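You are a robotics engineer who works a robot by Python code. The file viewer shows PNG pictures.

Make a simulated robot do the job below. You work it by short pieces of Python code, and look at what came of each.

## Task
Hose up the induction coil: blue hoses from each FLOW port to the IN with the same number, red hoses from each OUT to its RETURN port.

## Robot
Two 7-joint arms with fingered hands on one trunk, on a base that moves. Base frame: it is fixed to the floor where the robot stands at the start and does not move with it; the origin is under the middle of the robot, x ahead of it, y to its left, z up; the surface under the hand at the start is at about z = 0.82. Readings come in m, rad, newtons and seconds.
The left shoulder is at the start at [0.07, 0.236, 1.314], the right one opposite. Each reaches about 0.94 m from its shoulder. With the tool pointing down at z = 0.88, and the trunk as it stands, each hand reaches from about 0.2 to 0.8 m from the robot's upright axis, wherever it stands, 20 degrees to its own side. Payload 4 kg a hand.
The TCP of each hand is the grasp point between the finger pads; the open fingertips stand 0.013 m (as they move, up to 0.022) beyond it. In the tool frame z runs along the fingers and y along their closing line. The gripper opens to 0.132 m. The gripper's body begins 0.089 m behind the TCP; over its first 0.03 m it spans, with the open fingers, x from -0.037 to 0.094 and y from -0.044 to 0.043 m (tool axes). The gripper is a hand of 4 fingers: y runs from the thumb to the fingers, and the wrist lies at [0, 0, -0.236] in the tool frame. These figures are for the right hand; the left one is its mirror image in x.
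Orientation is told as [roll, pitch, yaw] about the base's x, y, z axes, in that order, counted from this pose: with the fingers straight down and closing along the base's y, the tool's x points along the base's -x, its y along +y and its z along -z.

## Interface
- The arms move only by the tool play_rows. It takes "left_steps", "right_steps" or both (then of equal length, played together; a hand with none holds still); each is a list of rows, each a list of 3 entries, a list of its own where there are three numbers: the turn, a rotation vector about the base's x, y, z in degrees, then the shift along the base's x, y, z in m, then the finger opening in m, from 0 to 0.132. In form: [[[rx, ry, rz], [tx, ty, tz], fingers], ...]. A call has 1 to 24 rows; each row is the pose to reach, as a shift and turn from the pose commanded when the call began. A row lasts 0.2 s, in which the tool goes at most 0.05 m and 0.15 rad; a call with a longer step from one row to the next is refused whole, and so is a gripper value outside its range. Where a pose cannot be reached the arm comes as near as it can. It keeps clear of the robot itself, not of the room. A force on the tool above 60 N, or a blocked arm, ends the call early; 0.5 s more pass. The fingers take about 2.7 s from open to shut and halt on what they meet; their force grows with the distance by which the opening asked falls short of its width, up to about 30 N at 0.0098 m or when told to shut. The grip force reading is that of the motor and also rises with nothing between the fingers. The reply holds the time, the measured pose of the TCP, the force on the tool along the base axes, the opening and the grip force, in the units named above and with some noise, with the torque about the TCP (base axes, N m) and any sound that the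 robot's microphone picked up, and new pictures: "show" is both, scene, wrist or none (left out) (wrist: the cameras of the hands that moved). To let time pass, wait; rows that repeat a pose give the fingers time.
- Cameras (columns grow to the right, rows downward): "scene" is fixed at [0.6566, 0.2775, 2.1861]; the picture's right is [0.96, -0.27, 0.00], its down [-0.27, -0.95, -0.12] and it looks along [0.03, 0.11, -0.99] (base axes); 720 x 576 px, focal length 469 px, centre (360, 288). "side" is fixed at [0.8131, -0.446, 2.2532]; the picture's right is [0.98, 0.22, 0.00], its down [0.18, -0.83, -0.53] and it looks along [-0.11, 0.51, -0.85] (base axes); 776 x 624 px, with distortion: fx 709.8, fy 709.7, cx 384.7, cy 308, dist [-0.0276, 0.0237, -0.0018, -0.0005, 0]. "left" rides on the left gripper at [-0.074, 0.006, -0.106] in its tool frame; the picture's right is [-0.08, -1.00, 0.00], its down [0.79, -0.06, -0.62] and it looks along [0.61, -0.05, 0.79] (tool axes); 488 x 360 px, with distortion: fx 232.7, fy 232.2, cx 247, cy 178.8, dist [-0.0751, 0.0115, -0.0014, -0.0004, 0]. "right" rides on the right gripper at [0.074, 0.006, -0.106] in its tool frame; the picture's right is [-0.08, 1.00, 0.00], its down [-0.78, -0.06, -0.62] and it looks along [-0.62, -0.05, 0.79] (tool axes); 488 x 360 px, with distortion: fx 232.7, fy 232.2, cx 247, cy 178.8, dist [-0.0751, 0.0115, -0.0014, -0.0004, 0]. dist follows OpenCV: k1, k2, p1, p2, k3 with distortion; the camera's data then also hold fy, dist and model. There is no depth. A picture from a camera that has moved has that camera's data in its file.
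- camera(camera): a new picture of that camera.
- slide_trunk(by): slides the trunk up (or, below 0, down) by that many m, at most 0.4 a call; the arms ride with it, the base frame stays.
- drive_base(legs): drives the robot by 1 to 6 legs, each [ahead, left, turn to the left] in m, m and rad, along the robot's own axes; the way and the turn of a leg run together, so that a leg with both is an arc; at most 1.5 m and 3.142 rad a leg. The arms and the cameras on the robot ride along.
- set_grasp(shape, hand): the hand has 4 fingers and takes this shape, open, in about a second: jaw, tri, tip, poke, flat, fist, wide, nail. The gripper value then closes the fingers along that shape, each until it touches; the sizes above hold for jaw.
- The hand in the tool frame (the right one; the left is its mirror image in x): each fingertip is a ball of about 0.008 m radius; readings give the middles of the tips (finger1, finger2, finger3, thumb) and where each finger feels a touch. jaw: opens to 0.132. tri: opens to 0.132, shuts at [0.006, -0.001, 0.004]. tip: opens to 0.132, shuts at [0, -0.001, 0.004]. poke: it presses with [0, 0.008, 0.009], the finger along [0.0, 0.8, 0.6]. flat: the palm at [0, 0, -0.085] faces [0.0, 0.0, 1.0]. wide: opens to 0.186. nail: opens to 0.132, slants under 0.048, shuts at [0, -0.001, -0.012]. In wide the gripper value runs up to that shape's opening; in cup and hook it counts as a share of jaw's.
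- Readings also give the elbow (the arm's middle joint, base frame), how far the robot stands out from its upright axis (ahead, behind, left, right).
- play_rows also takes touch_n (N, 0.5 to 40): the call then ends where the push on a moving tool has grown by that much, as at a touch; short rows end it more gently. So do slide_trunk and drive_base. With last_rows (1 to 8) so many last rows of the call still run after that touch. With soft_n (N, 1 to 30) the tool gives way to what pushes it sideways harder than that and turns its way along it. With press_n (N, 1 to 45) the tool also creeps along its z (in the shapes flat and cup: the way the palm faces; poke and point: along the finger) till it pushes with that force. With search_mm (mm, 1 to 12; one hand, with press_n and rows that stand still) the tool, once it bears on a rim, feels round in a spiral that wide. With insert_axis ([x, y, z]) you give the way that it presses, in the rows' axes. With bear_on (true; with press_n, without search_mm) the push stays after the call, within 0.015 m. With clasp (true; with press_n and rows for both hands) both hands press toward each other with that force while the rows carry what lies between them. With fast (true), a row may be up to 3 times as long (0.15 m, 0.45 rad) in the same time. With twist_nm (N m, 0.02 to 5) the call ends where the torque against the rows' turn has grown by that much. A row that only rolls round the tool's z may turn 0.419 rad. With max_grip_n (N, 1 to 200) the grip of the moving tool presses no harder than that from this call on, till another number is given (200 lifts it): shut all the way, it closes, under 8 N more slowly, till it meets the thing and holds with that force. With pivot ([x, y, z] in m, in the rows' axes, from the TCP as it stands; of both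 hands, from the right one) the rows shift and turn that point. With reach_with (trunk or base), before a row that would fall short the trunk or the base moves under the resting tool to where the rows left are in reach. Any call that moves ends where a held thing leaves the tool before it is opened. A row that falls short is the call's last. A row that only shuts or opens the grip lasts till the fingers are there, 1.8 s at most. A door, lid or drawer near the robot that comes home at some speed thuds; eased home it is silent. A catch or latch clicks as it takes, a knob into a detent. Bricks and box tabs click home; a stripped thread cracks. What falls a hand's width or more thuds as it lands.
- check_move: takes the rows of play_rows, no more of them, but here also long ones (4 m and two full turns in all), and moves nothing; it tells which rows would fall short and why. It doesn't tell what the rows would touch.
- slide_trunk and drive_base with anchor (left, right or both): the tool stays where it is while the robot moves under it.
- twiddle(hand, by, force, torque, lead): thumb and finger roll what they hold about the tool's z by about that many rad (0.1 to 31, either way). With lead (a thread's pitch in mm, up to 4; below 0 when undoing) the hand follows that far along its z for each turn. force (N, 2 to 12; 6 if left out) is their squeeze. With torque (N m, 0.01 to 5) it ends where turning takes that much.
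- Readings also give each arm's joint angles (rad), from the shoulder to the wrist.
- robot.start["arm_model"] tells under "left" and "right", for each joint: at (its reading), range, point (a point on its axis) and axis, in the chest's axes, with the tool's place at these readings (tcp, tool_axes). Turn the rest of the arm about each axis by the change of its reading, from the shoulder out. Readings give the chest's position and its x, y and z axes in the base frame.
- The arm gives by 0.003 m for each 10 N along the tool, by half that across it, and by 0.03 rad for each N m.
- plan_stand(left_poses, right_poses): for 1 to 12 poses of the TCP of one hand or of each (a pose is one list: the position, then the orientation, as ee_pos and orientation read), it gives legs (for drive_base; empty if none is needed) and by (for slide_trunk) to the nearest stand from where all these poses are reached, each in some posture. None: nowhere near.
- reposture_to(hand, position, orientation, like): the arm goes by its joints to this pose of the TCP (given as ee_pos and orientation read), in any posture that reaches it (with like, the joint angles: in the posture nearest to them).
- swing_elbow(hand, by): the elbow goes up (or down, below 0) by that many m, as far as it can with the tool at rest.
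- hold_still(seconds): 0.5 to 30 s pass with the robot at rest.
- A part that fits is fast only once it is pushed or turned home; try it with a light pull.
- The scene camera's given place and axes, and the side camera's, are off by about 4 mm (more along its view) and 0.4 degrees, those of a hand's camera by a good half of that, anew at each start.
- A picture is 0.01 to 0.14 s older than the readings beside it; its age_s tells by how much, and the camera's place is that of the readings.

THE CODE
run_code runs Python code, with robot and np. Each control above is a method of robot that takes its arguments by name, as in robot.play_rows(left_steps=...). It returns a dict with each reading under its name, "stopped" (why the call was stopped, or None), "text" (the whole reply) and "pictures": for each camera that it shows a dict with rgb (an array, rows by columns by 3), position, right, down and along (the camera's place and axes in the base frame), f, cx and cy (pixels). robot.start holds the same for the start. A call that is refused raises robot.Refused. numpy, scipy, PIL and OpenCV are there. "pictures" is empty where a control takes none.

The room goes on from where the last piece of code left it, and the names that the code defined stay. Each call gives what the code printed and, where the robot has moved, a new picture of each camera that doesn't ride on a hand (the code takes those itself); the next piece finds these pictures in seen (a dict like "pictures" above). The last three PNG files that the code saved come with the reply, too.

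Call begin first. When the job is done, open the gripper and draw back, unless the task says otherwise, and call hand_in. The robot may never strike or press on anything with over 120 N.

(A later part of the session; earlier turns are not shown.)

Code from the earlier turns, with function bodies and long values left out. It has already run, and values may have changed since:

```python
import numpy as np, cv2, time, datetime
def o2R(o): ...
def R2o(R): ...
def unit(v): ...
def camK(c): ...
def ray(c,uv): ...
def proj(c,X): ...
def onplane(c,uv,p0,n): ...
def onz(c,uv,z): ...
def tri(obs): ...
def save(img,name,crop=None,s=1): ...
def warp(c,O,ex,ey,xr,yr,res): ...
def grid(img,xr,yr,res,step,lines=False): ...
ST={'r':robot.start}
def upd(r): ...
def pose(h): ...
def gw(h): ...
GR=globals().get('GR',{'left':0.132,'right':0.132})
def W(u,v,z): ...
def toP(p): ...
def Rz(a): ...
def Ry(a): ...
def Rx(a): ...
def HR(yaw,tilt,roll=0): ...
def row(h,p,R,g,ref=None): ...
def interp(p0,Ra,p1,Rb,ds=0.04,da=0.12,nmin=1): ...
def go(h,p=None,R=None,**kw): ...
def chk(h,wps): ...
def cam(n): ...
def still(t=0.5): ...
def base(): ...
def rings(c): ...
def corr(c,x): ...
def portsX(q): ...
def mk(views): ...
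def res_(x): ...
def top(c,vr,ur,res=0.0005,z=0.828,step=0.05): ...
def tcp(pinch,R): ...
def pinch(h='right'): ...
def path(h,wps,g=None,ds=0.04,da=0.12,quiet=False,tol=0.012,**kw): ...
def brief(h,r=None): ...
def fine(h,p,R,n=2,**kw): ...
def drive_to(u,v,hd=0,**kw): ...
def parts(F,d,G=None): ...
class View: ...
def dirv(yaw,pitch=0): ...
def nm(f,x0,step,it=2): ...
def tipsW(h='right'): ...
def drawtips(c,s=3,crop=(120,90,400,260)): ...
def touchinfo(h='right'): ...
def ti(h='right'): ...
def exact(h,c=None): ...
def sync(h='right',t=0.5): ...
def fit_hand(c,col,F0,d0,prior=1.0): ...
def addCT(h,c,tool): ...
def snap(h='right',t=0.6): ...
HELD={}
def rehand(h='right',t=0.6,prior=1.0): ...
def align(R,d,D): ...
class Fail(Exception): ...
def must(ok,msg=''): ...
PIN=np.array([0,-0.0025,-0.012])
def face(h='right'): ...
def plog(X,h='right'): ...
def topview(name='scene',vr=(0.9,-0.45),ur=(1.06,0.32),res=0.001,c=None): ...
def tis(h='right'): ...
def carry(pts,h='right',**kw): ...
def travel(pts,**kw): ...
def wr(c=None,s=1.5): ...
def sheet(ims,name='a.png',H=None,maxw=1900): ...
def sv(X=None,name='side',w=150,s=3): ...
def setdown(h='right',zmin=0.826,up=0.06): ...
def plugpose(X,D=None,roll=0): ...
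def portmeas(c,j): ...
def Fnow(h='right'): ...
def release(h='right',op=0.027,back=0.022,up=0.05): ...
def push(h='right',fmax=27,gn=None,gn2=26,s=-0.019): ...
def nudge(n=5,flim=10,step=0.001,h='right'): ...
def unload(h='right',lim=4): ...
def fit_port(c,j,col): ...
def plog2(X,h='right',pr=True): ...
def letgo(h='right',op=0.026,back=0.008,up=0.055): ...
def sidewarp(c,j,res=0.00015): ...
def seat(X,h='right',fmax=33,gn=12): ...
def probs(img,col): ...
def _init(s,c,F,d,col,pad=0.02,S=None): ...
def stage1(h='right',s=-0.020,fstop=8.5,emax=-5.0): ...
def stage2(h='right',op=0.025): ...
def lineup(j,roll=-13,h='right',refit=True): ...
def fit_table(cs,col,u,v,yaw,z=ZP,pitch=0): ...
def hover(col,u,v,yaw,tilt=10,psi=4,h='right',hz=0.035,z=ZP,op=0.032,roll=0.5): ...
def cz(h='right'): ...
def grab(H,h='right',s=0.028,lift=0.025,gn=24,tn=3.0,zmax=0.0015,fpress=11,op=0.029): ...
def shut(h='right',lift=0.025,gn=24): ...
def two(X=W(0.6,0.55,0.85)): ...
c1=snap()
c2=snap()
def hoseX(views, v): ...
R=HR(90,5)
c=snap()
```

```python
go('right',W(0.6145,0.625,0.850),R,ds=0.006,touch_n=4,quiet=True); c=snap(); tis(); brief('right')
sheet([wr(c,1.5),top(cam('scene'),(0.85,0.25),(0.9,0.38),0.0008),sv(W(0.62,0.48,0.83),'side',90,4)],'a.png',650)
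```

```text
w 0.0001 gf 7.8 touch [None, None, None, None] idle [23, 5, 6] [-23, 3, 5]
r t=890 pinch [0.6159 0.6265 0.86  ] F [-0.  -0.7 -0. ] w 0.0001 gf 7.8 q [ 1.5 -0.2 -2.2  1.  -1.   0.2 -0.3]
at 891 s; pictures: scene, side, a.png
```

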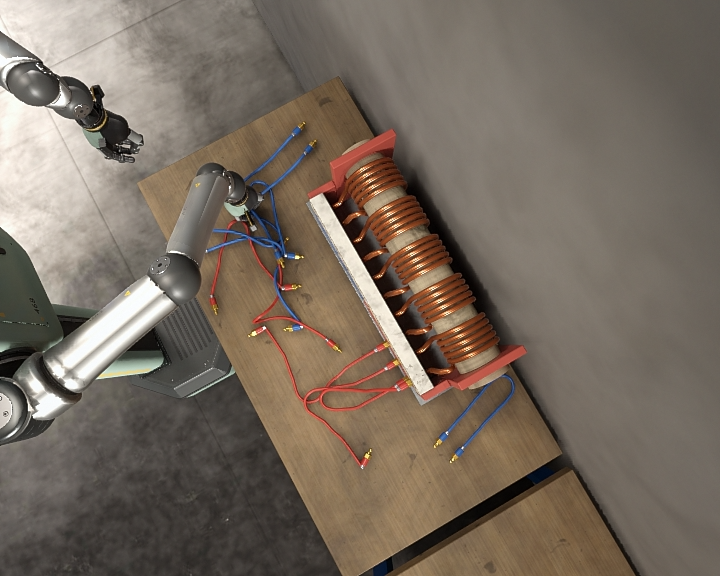

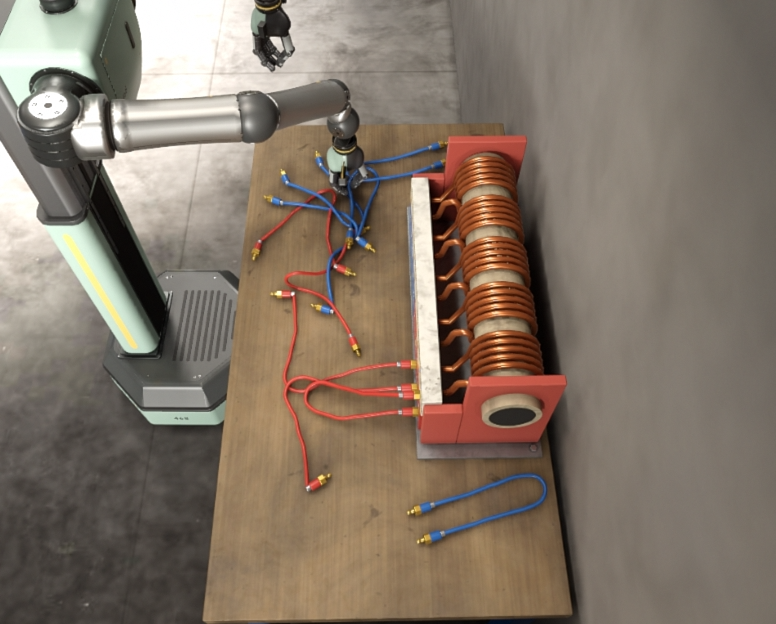

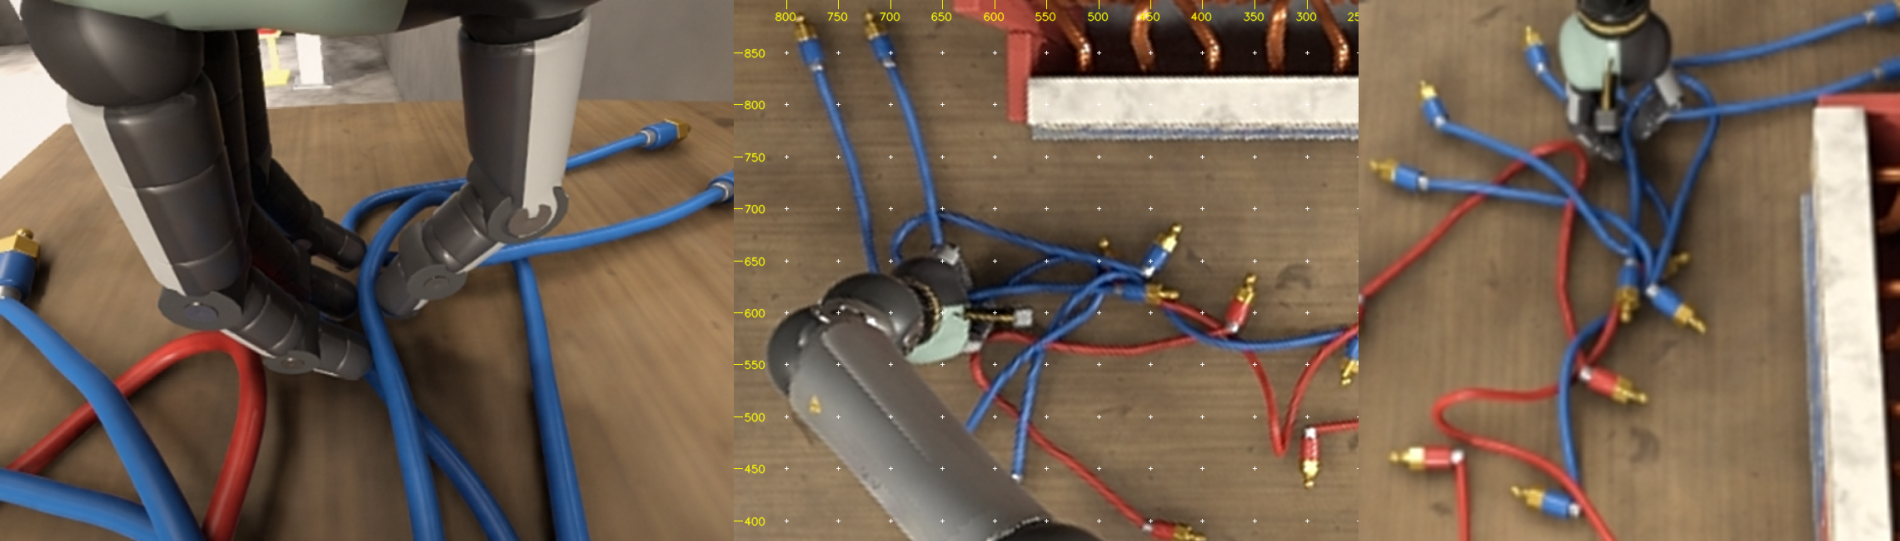

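```python
go('right',W(0.6145,0.685,0.850),R,ds=0.006,touch_n=4,quiet=True); c=snap(); tis(); brief('right')
sheet([wr(c,1.5),top(cam('scene'),(0.85,0.25),(0.9,0.38),0.0008),sv(W(0.62,0.52,0.83),'side',70,6)],'a.png',650)
```

```text
w 0.0001 gf 8.3 touch [None, None, None, None] idle [23, 5, 6] [-23, 2, 6]
r t=898 pinch [0.6143 0.6858 0.8614] F [-0.5 -0.2  0. ] w 0.0001 gf 8.3 q [ 1.4 -0.4 -2.2  0.7 -1.   0.4 -0.4]
at 900 s; pictures: scene, side, a.png
```

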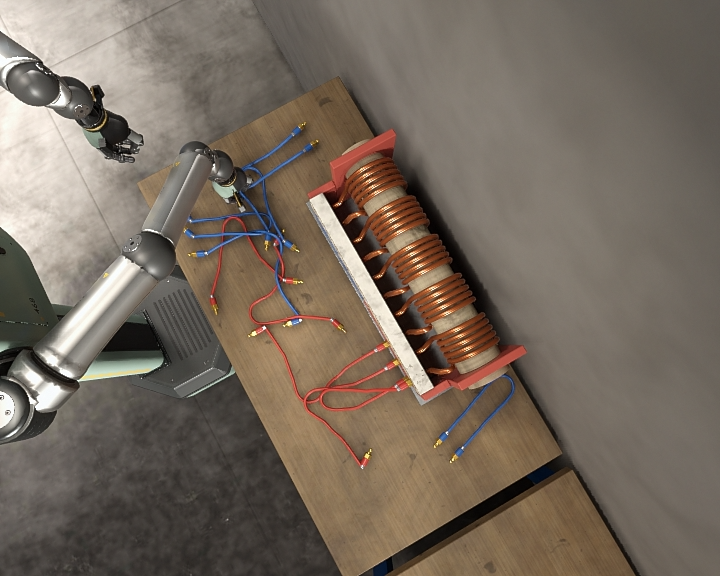

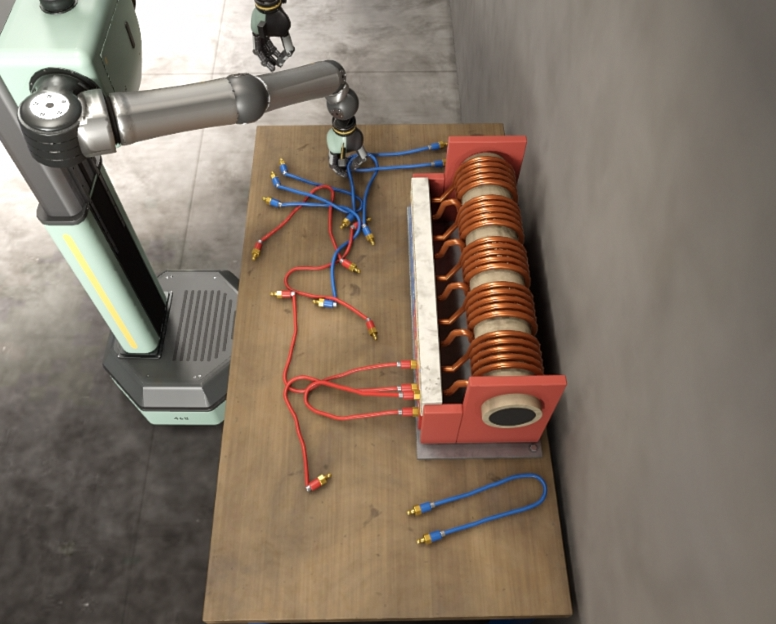

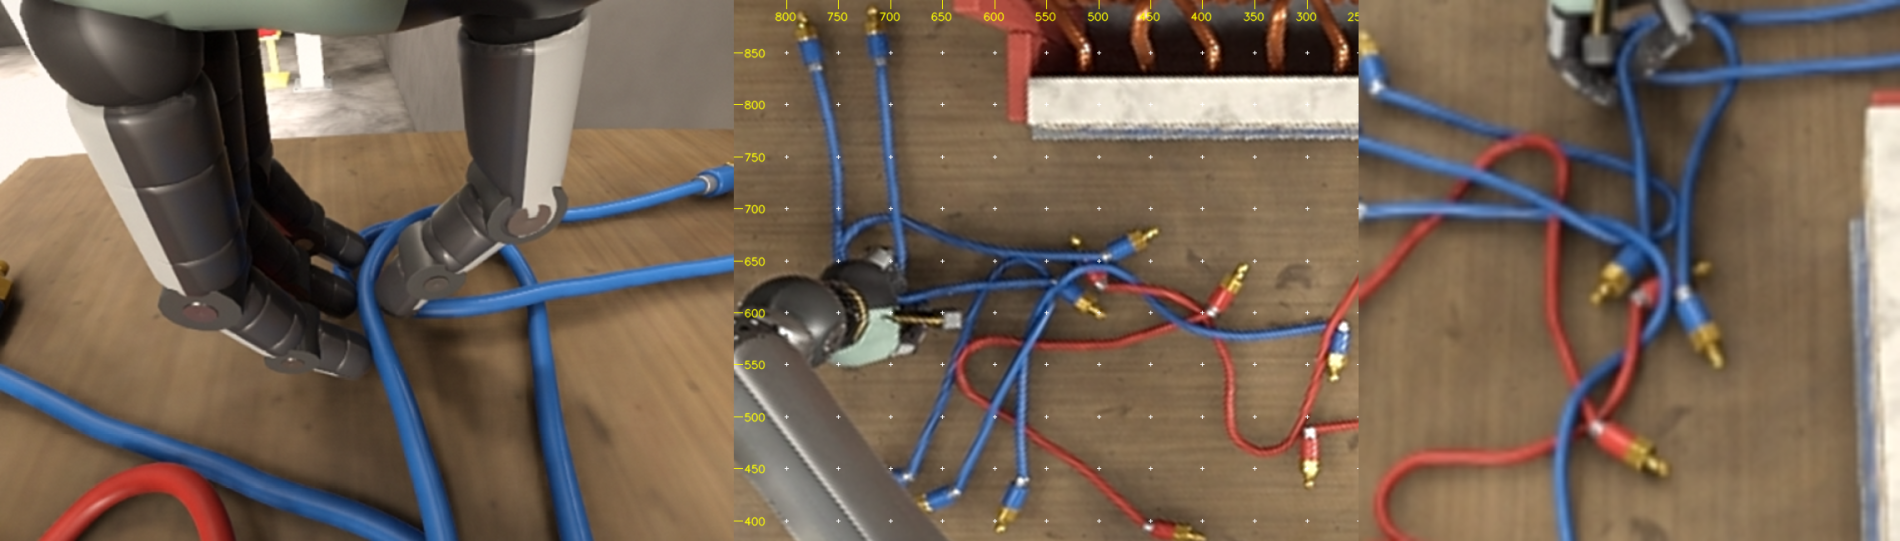

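```python
go('right',W(0.6145,0.68,0.847),R,g=0.028,ds=0.006,quiet=True); still(1.0)
go('right',W(0.6145,0.68,0.93),R,ds=0.012,quiet=True)
travel([(0.63,0.54,0.93,0,20)],g=0.07); c1=snap()
travel([(0.60,0.52,0.93,80,20)]); c2=snap()
a=top(c1,(0.68,0.36),(0.72,0.50),0.00033,0.834); b=top(c2,(0.68,0.36),(0.72,0.50),0.00033,0.834)
sheet([a,b],'a.png')
sheet([wr(c1,2),wr(c2,2)],'b.png')
```

```text
at 915 s; pictures: scene, side, a.png, b.png
```

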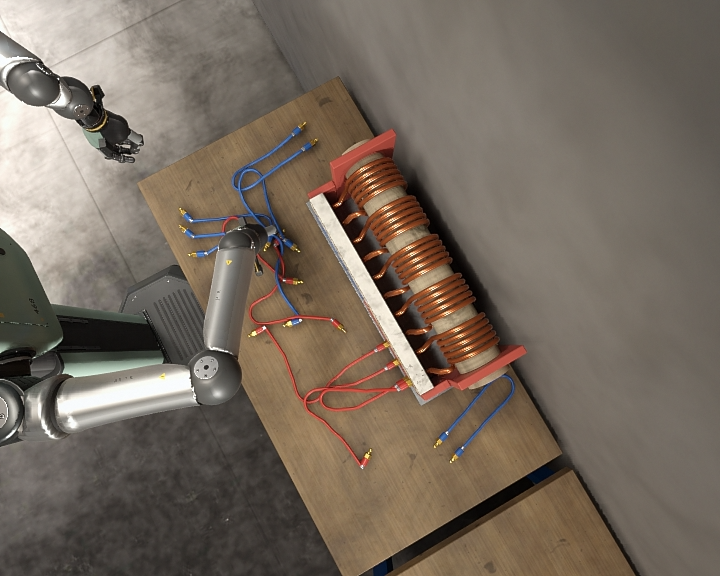

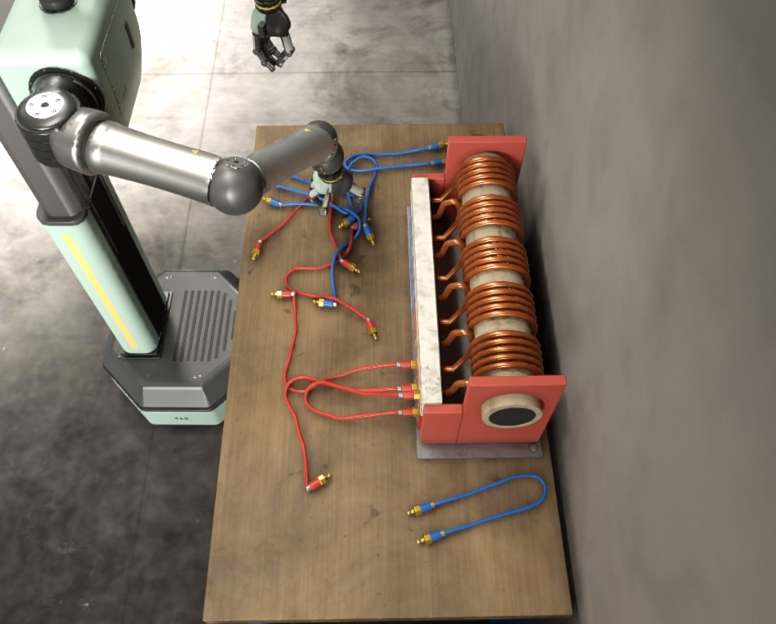

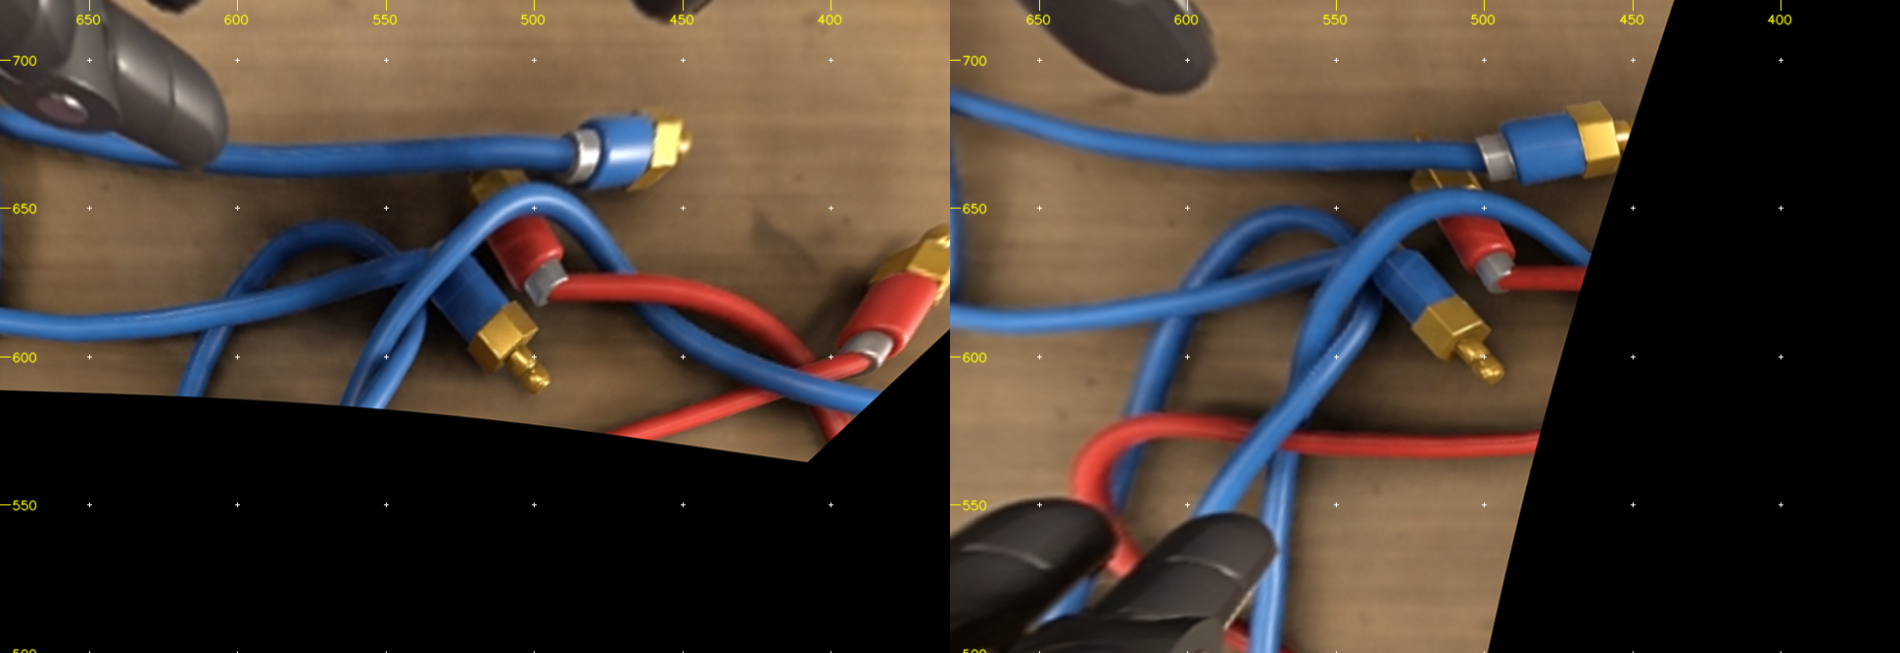

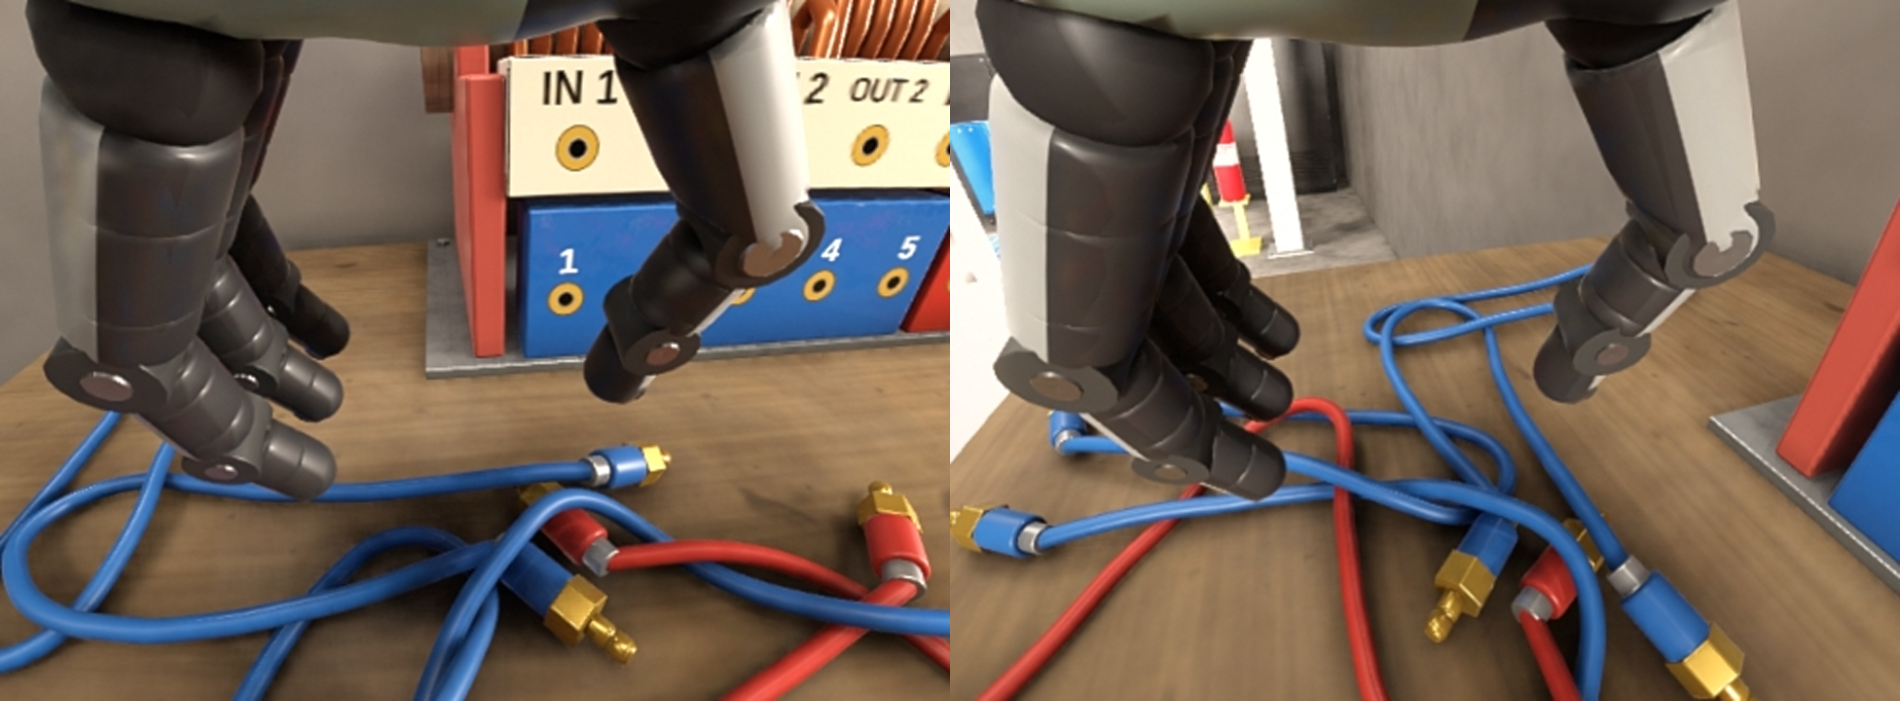

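```python
travel([(0.52,0.45,1.05,60,10)])
upd(robot.set_grasp(shape='nail',hand='right')); GR['right']=0.046; sync(); go('right',g=0.046,quiet=True)
drive_to(0.03,0.86)
im=topview(vr=(0.9,0.0),ur=(0.92,0.32),res=0.0008)
print(chk('right',[(tcp(W(0.42,0.65,0.87),HR(115,10)),HR(115,10)),(tcp(W(0.42,0.65,0.83),HR(115,10)),HR(115,10))])[:400])
sheet([im],'a.png')
```

```text
base [0.0347 0.8622] -1.1 None
every row is in reach
right fingertips at the last pose, as now bent (base frame): [[0.192, 0.648, 0.824], [0.233, 0.708, 0.829], [0.162, 0.681, 0.834], [0.283, 0.748, 0.83]]
at 929 s; pictures: scene, side, a.png
```

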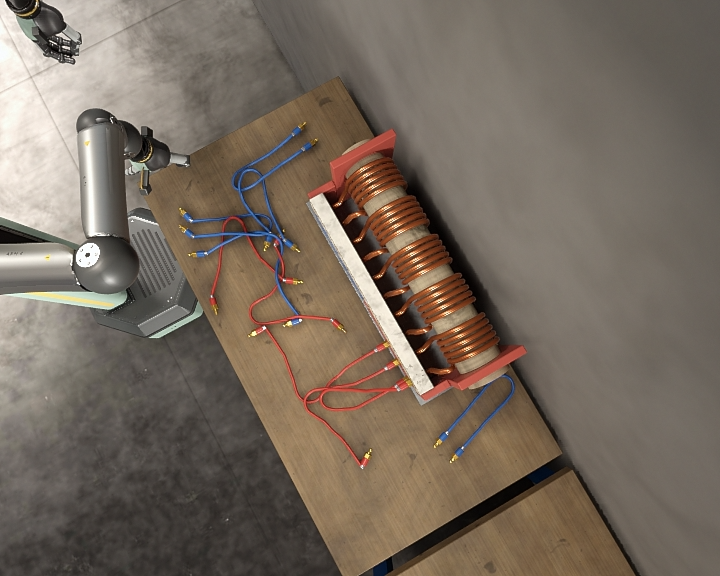

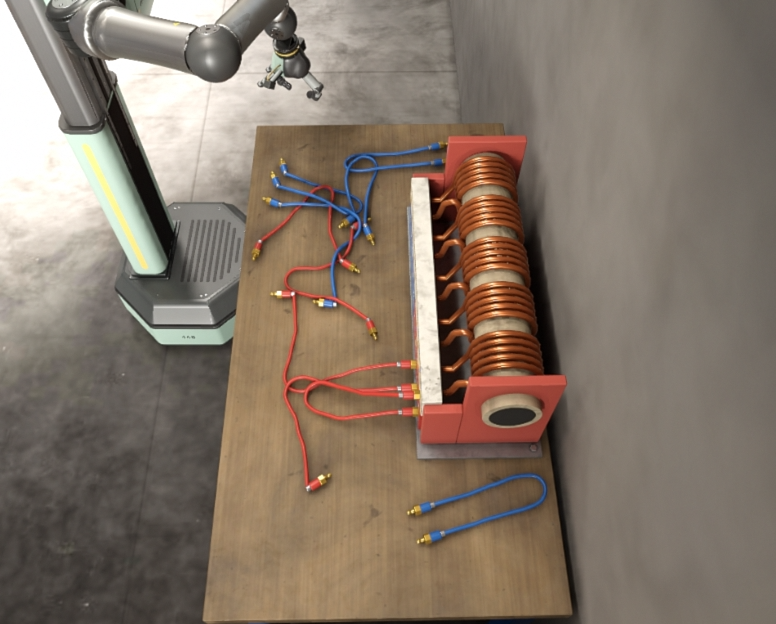

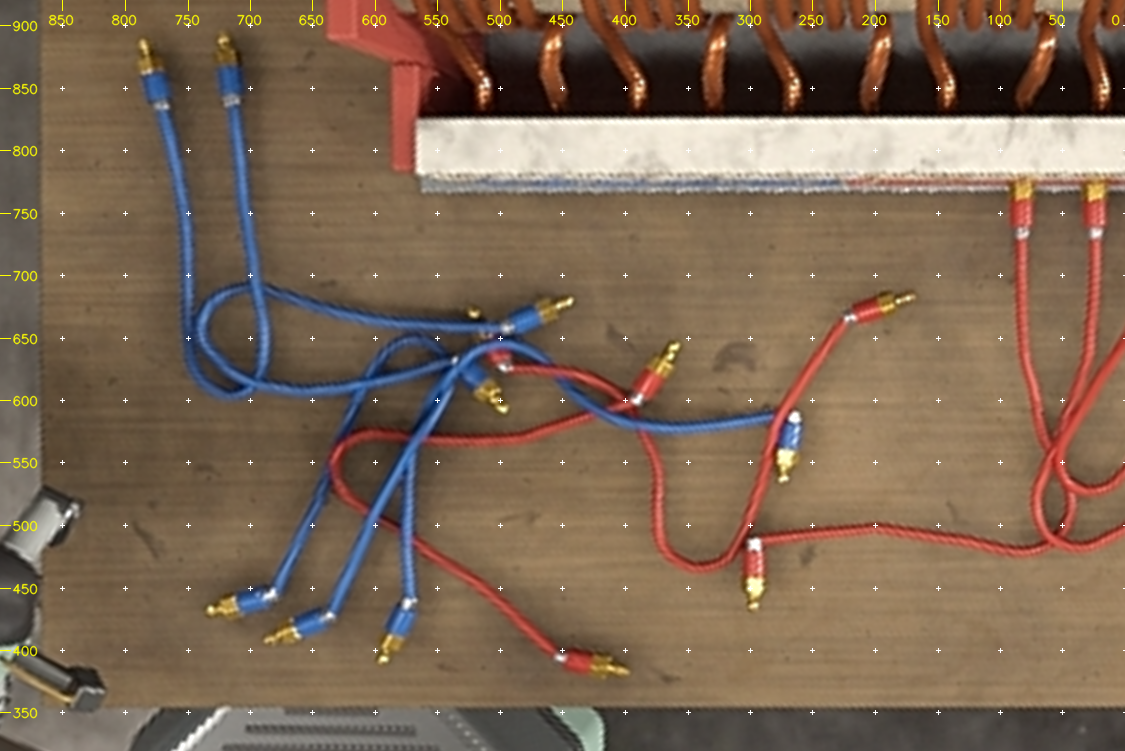

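```python
travel([(0.44,0.66,0.95,112,10)],g=0.032)
H=hover('b',0.421,0.652,112)
sheet([wr(H['c'],1.5),H['im'],top(H['c'],(0.74,0.58),(0.50,0.37),0.0003,0.83)],'a.png',480)
```

```text
plug [0.4237 0.6524 0.8316] yaw 111.9 pitch -0.3 score 1.13
at 937 s; pictures: scene, side, a.png
```

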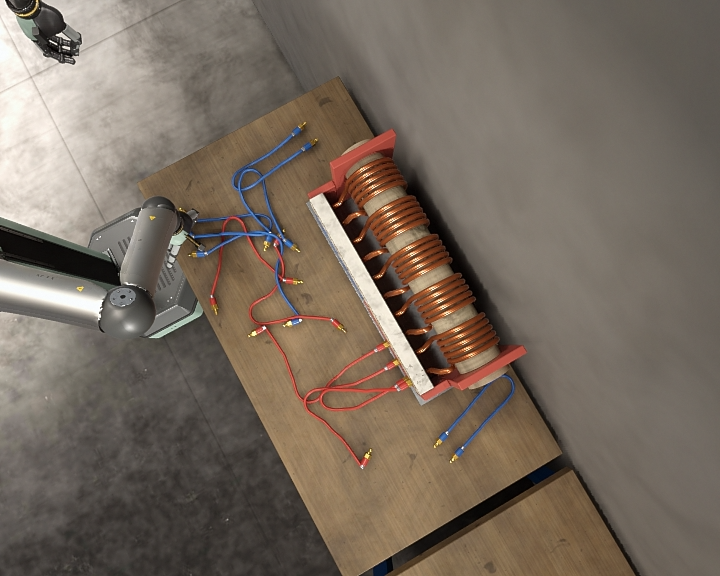

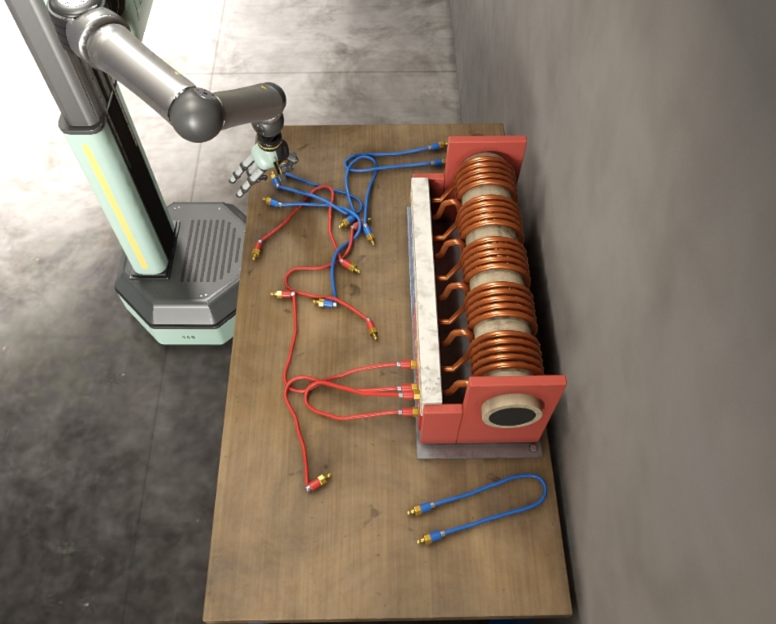

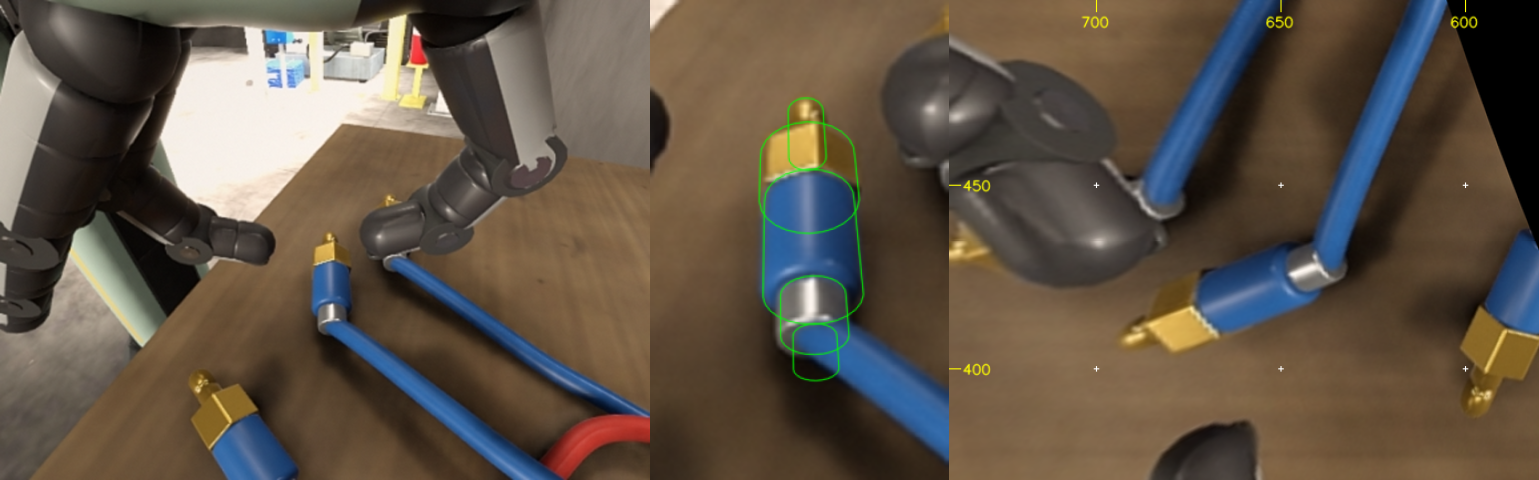

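```python
H['psi']=-7
grab(H,gn=20)
sheet([wr(HELD['c'],1.2),HELD['im']],'a.png',380)
```

```text
plug [0.4239 0.6515 0.8317] yaw 112.3 pitch -0.5 score 1.21
829.7:0.4-x-- 829.3:1.8-x-- 829.5:5.8-x-x
   w 0.0178 gf 7.0 touch [[25, 83, -9], [0, 10, -11], None, [2, -11, -10]] idle [24, 93, -4] [-23, 94, -5]
   w 0.0142 gf 8.8 touch [None, [0, 8, -13], None, [1, -12, -11]] idle [22, 79, 4] [-23, 78, 4]
  in hand: s 26.2 lat -1.0 up 0.4 yaw 108.4 pitch -6.7 score 0.63
at 958 s; pictures: scene, side, a.png
```

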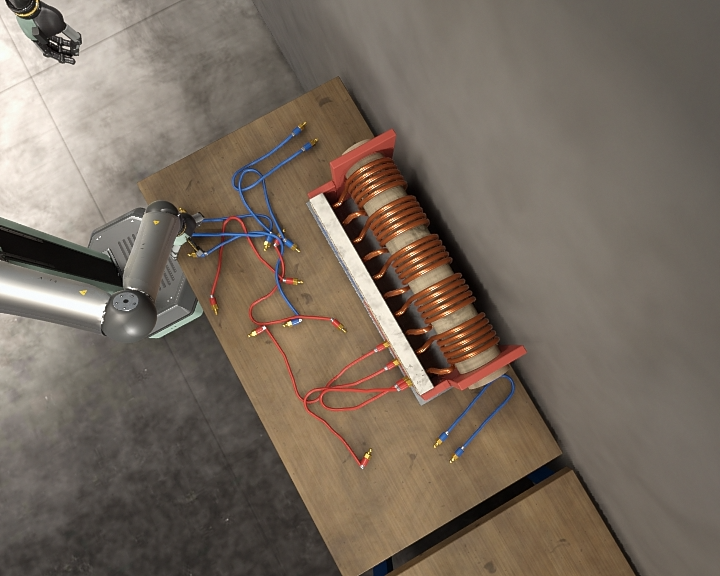

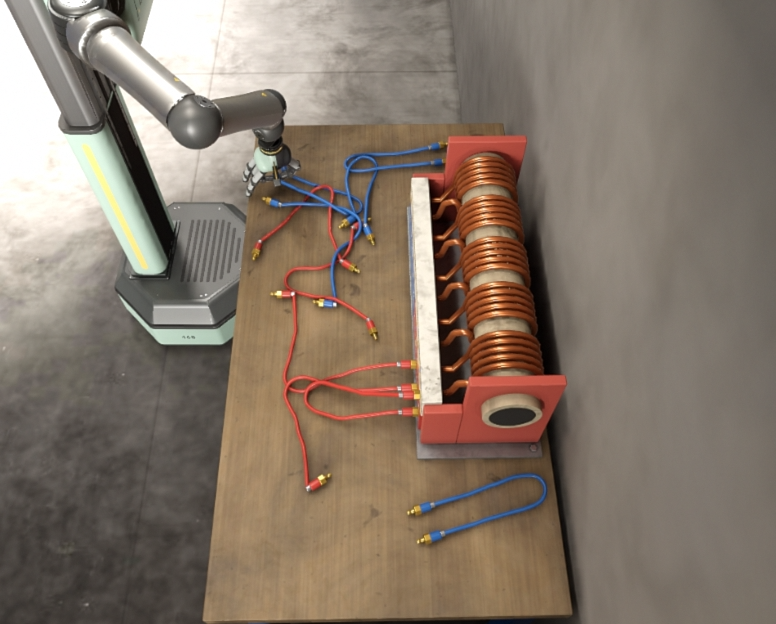

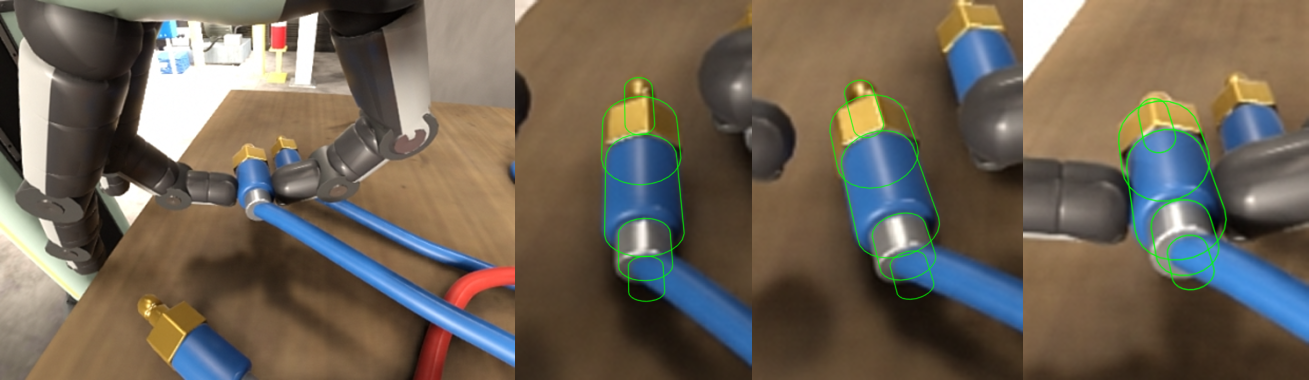

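```python
carry([(0.45,0.665,0.90,105),(0.52,0.73,0.915,100),(0.565,0.765,0.88,92),(0.565,0.785,0.855,92)],touch_n=None) if False else carry([(0.45,0.665,0.90,105),(0.52,0.73,0.915,100),(0.565,0.765,0.88,92),(0.565,0.785,0.855,92)])
c=snap(); tis()
sheet([wr(c,1.2),sv(W(0.56,0.62,0.83),'side',80,5)],'a.png',520)
```

```text
r t=964 pinch [0.5671 0.7845 0.8528] F [ 0.1 -0.2  0.1] w 0.0127 gf 8.8 q [ 1.4  0.4 -2.   1.4 -0.9 -0.  -0.5]  
   w 0.0127 gf 9.2 touch [None, [0, 8, -12], None, [1, -11, -11]] idle [22, 79, 4] [-23, 78, 4]
at 966 s; pictures: scene, side, a.png
```

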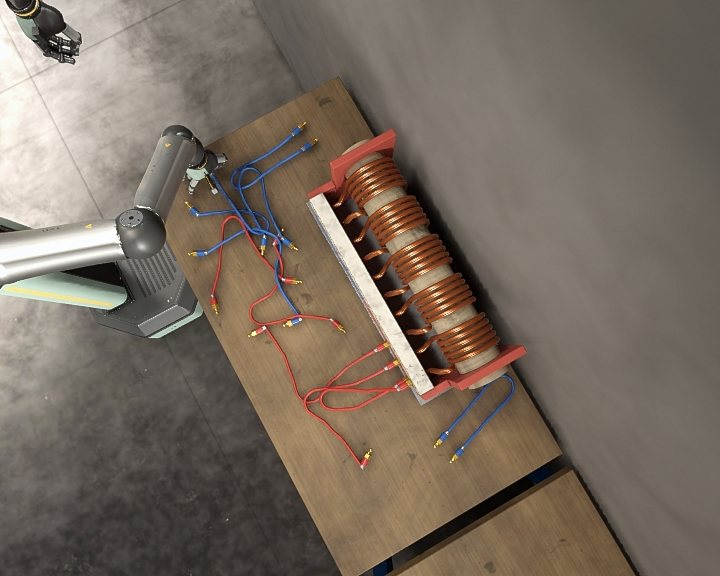

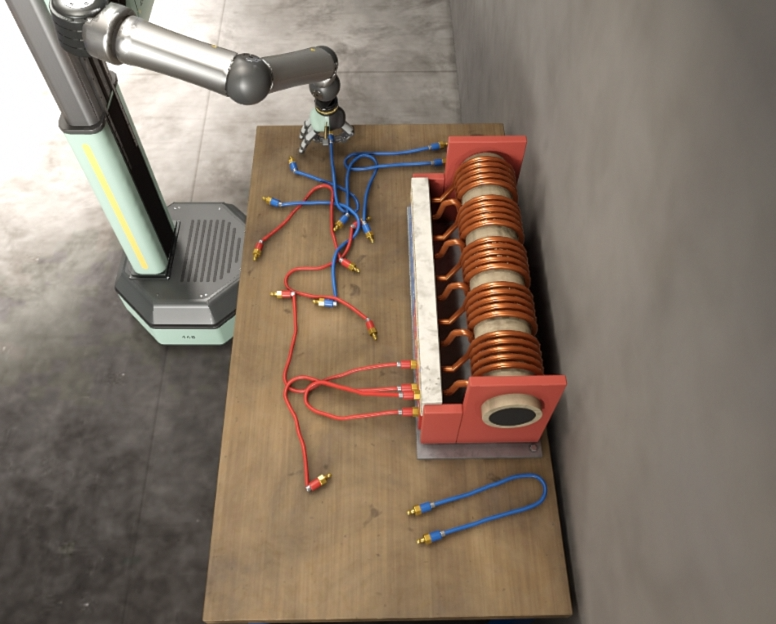

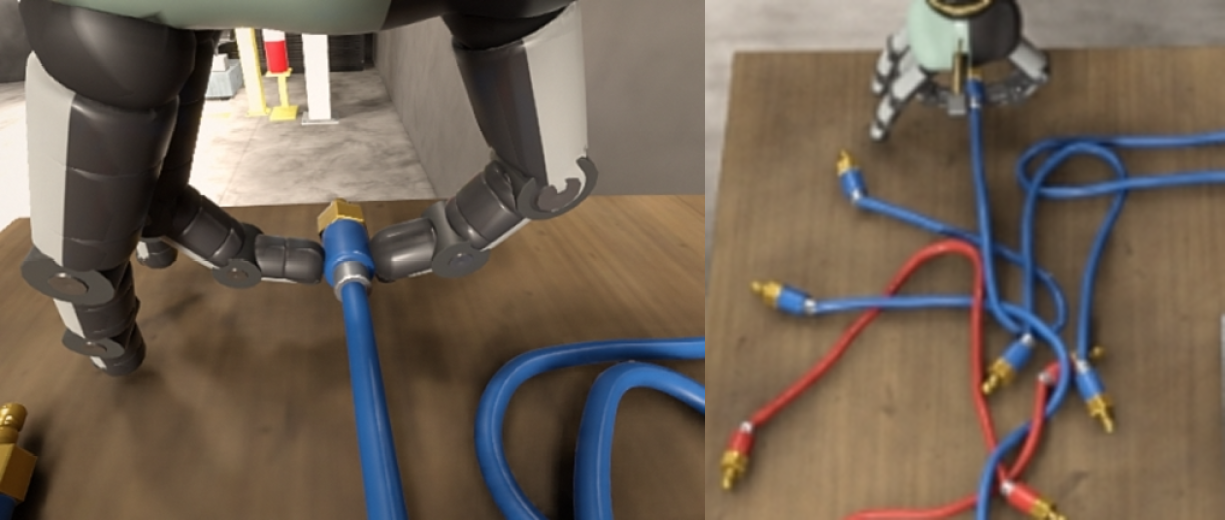

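```python
carry([(0.572,0.775,0.845,92)],quiet=True)
setdown(up=0.07)
travel([(0.60,0.52,0.95,50,10)],g=0.05)
travel([(0.635,0.505,0.885,25,10)]); c1=snap()
travel([(0.625,0.49,0.885,80,10)]); c2=snap()
sheet([top(c1,(0.58,0.42),(0.70,0.56),0.00022,0.832),top(c2,(0.58,0.42),(0.70,0.56),0.00022,0.832)],'a.png')
sheet([wr(c1,1.6),wr(c2,1.6)],'b.png')
```

```text
r t=976 pinch [0.573  0.7759 0.8323] F [-0.2 -0.6  0.8] w 0.0118 gf 8.5 q [ 1.4  0.2 -2.   1.1 -1.   0.3 -0.7]  
   w 0.0373 gf 0.0 touch [None, None, None, None] idle [23, 102, -12] [-23, 102, -12]
at 990 s; pictures: scene, side, a.png, b.png
```

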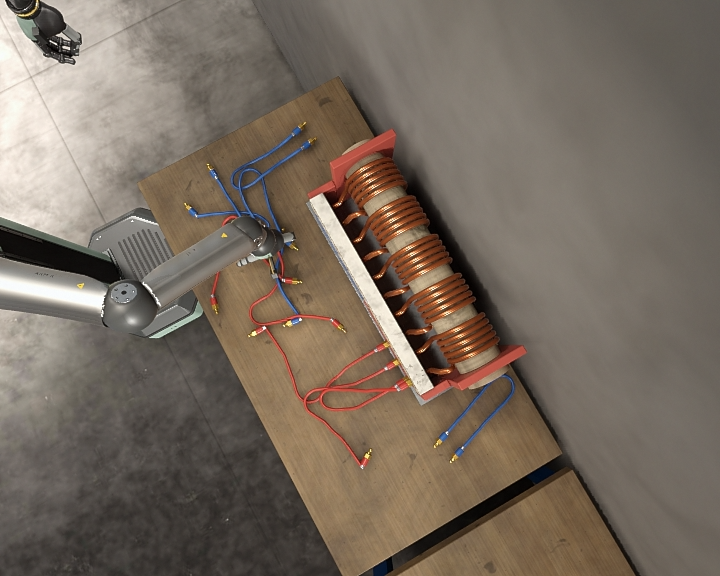

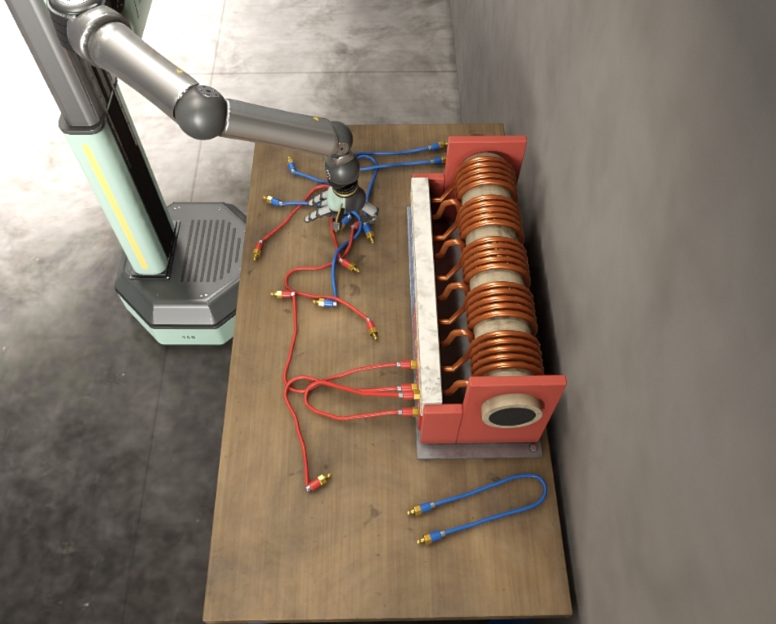

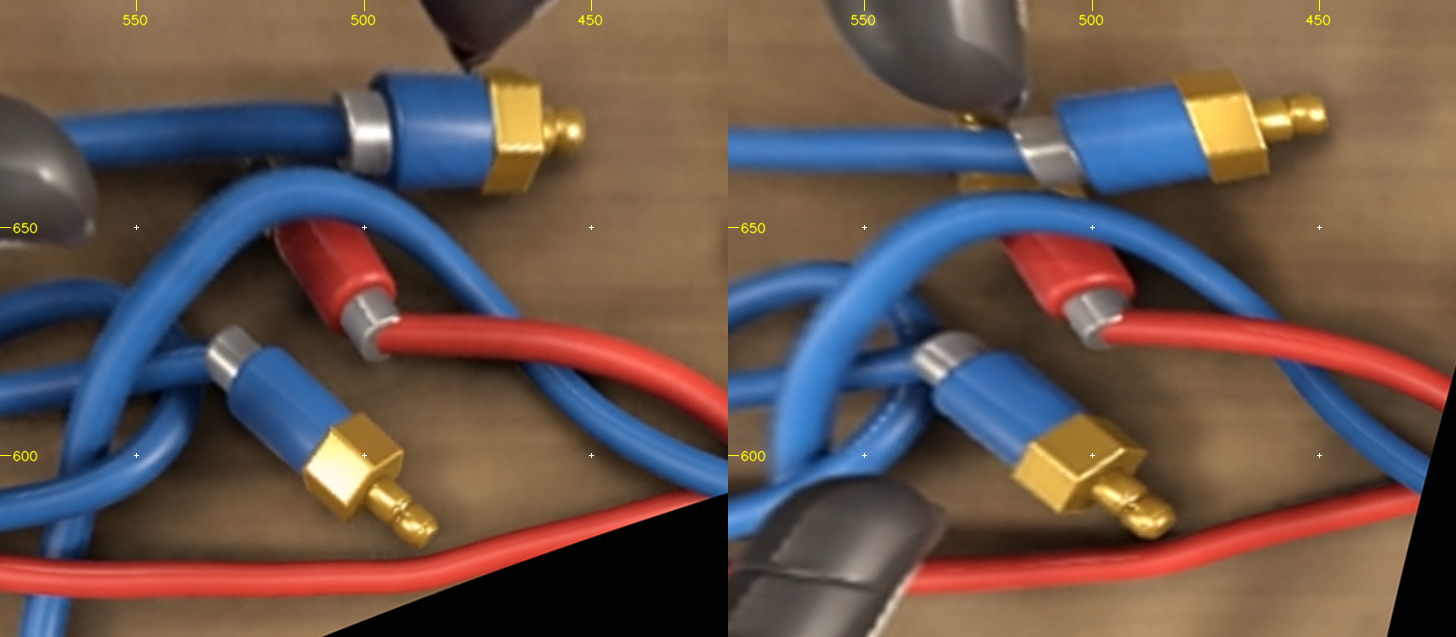

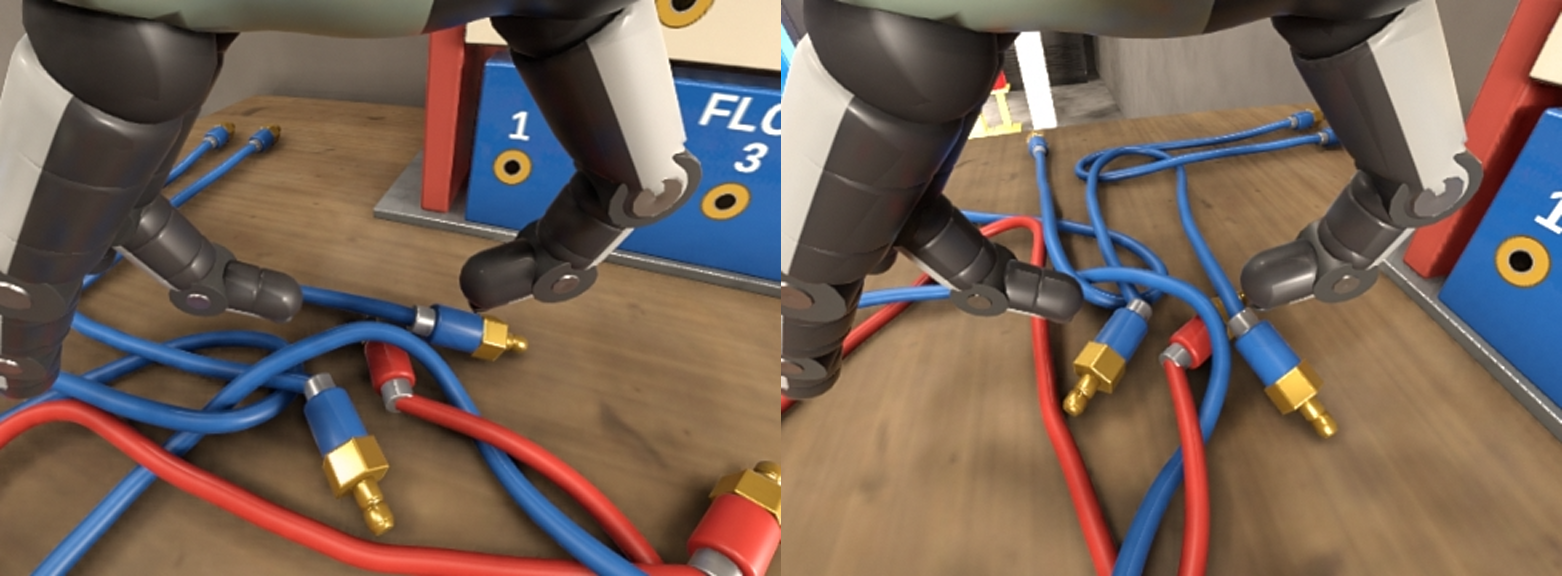

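```python
travel([(0.58,0.50,1.02,0,10)],g=0.032)
drive_to(0.03,0.48)
travel([(0.665,0.20,0.95,-68,10)],g=0.032)
H=hover('r',0.675,0.205,-68)
sheet([wr(H['c'],1.2),H['im']],'a.png',420)
```

```text
base [0.0281 0.4781] -1.5 None
Traceback (most recent call last):
  File "code104", line 4, in <module>
    H=hover('r',0.675,0.205,-68)
  File "code22", line 4, in must
    if not ok: raise Fail(msg)
               ^^^^^^^^^^^^^^^
Fail: hover
at 1006 s; hardest force stop 73 N; pictures: scene, side
```

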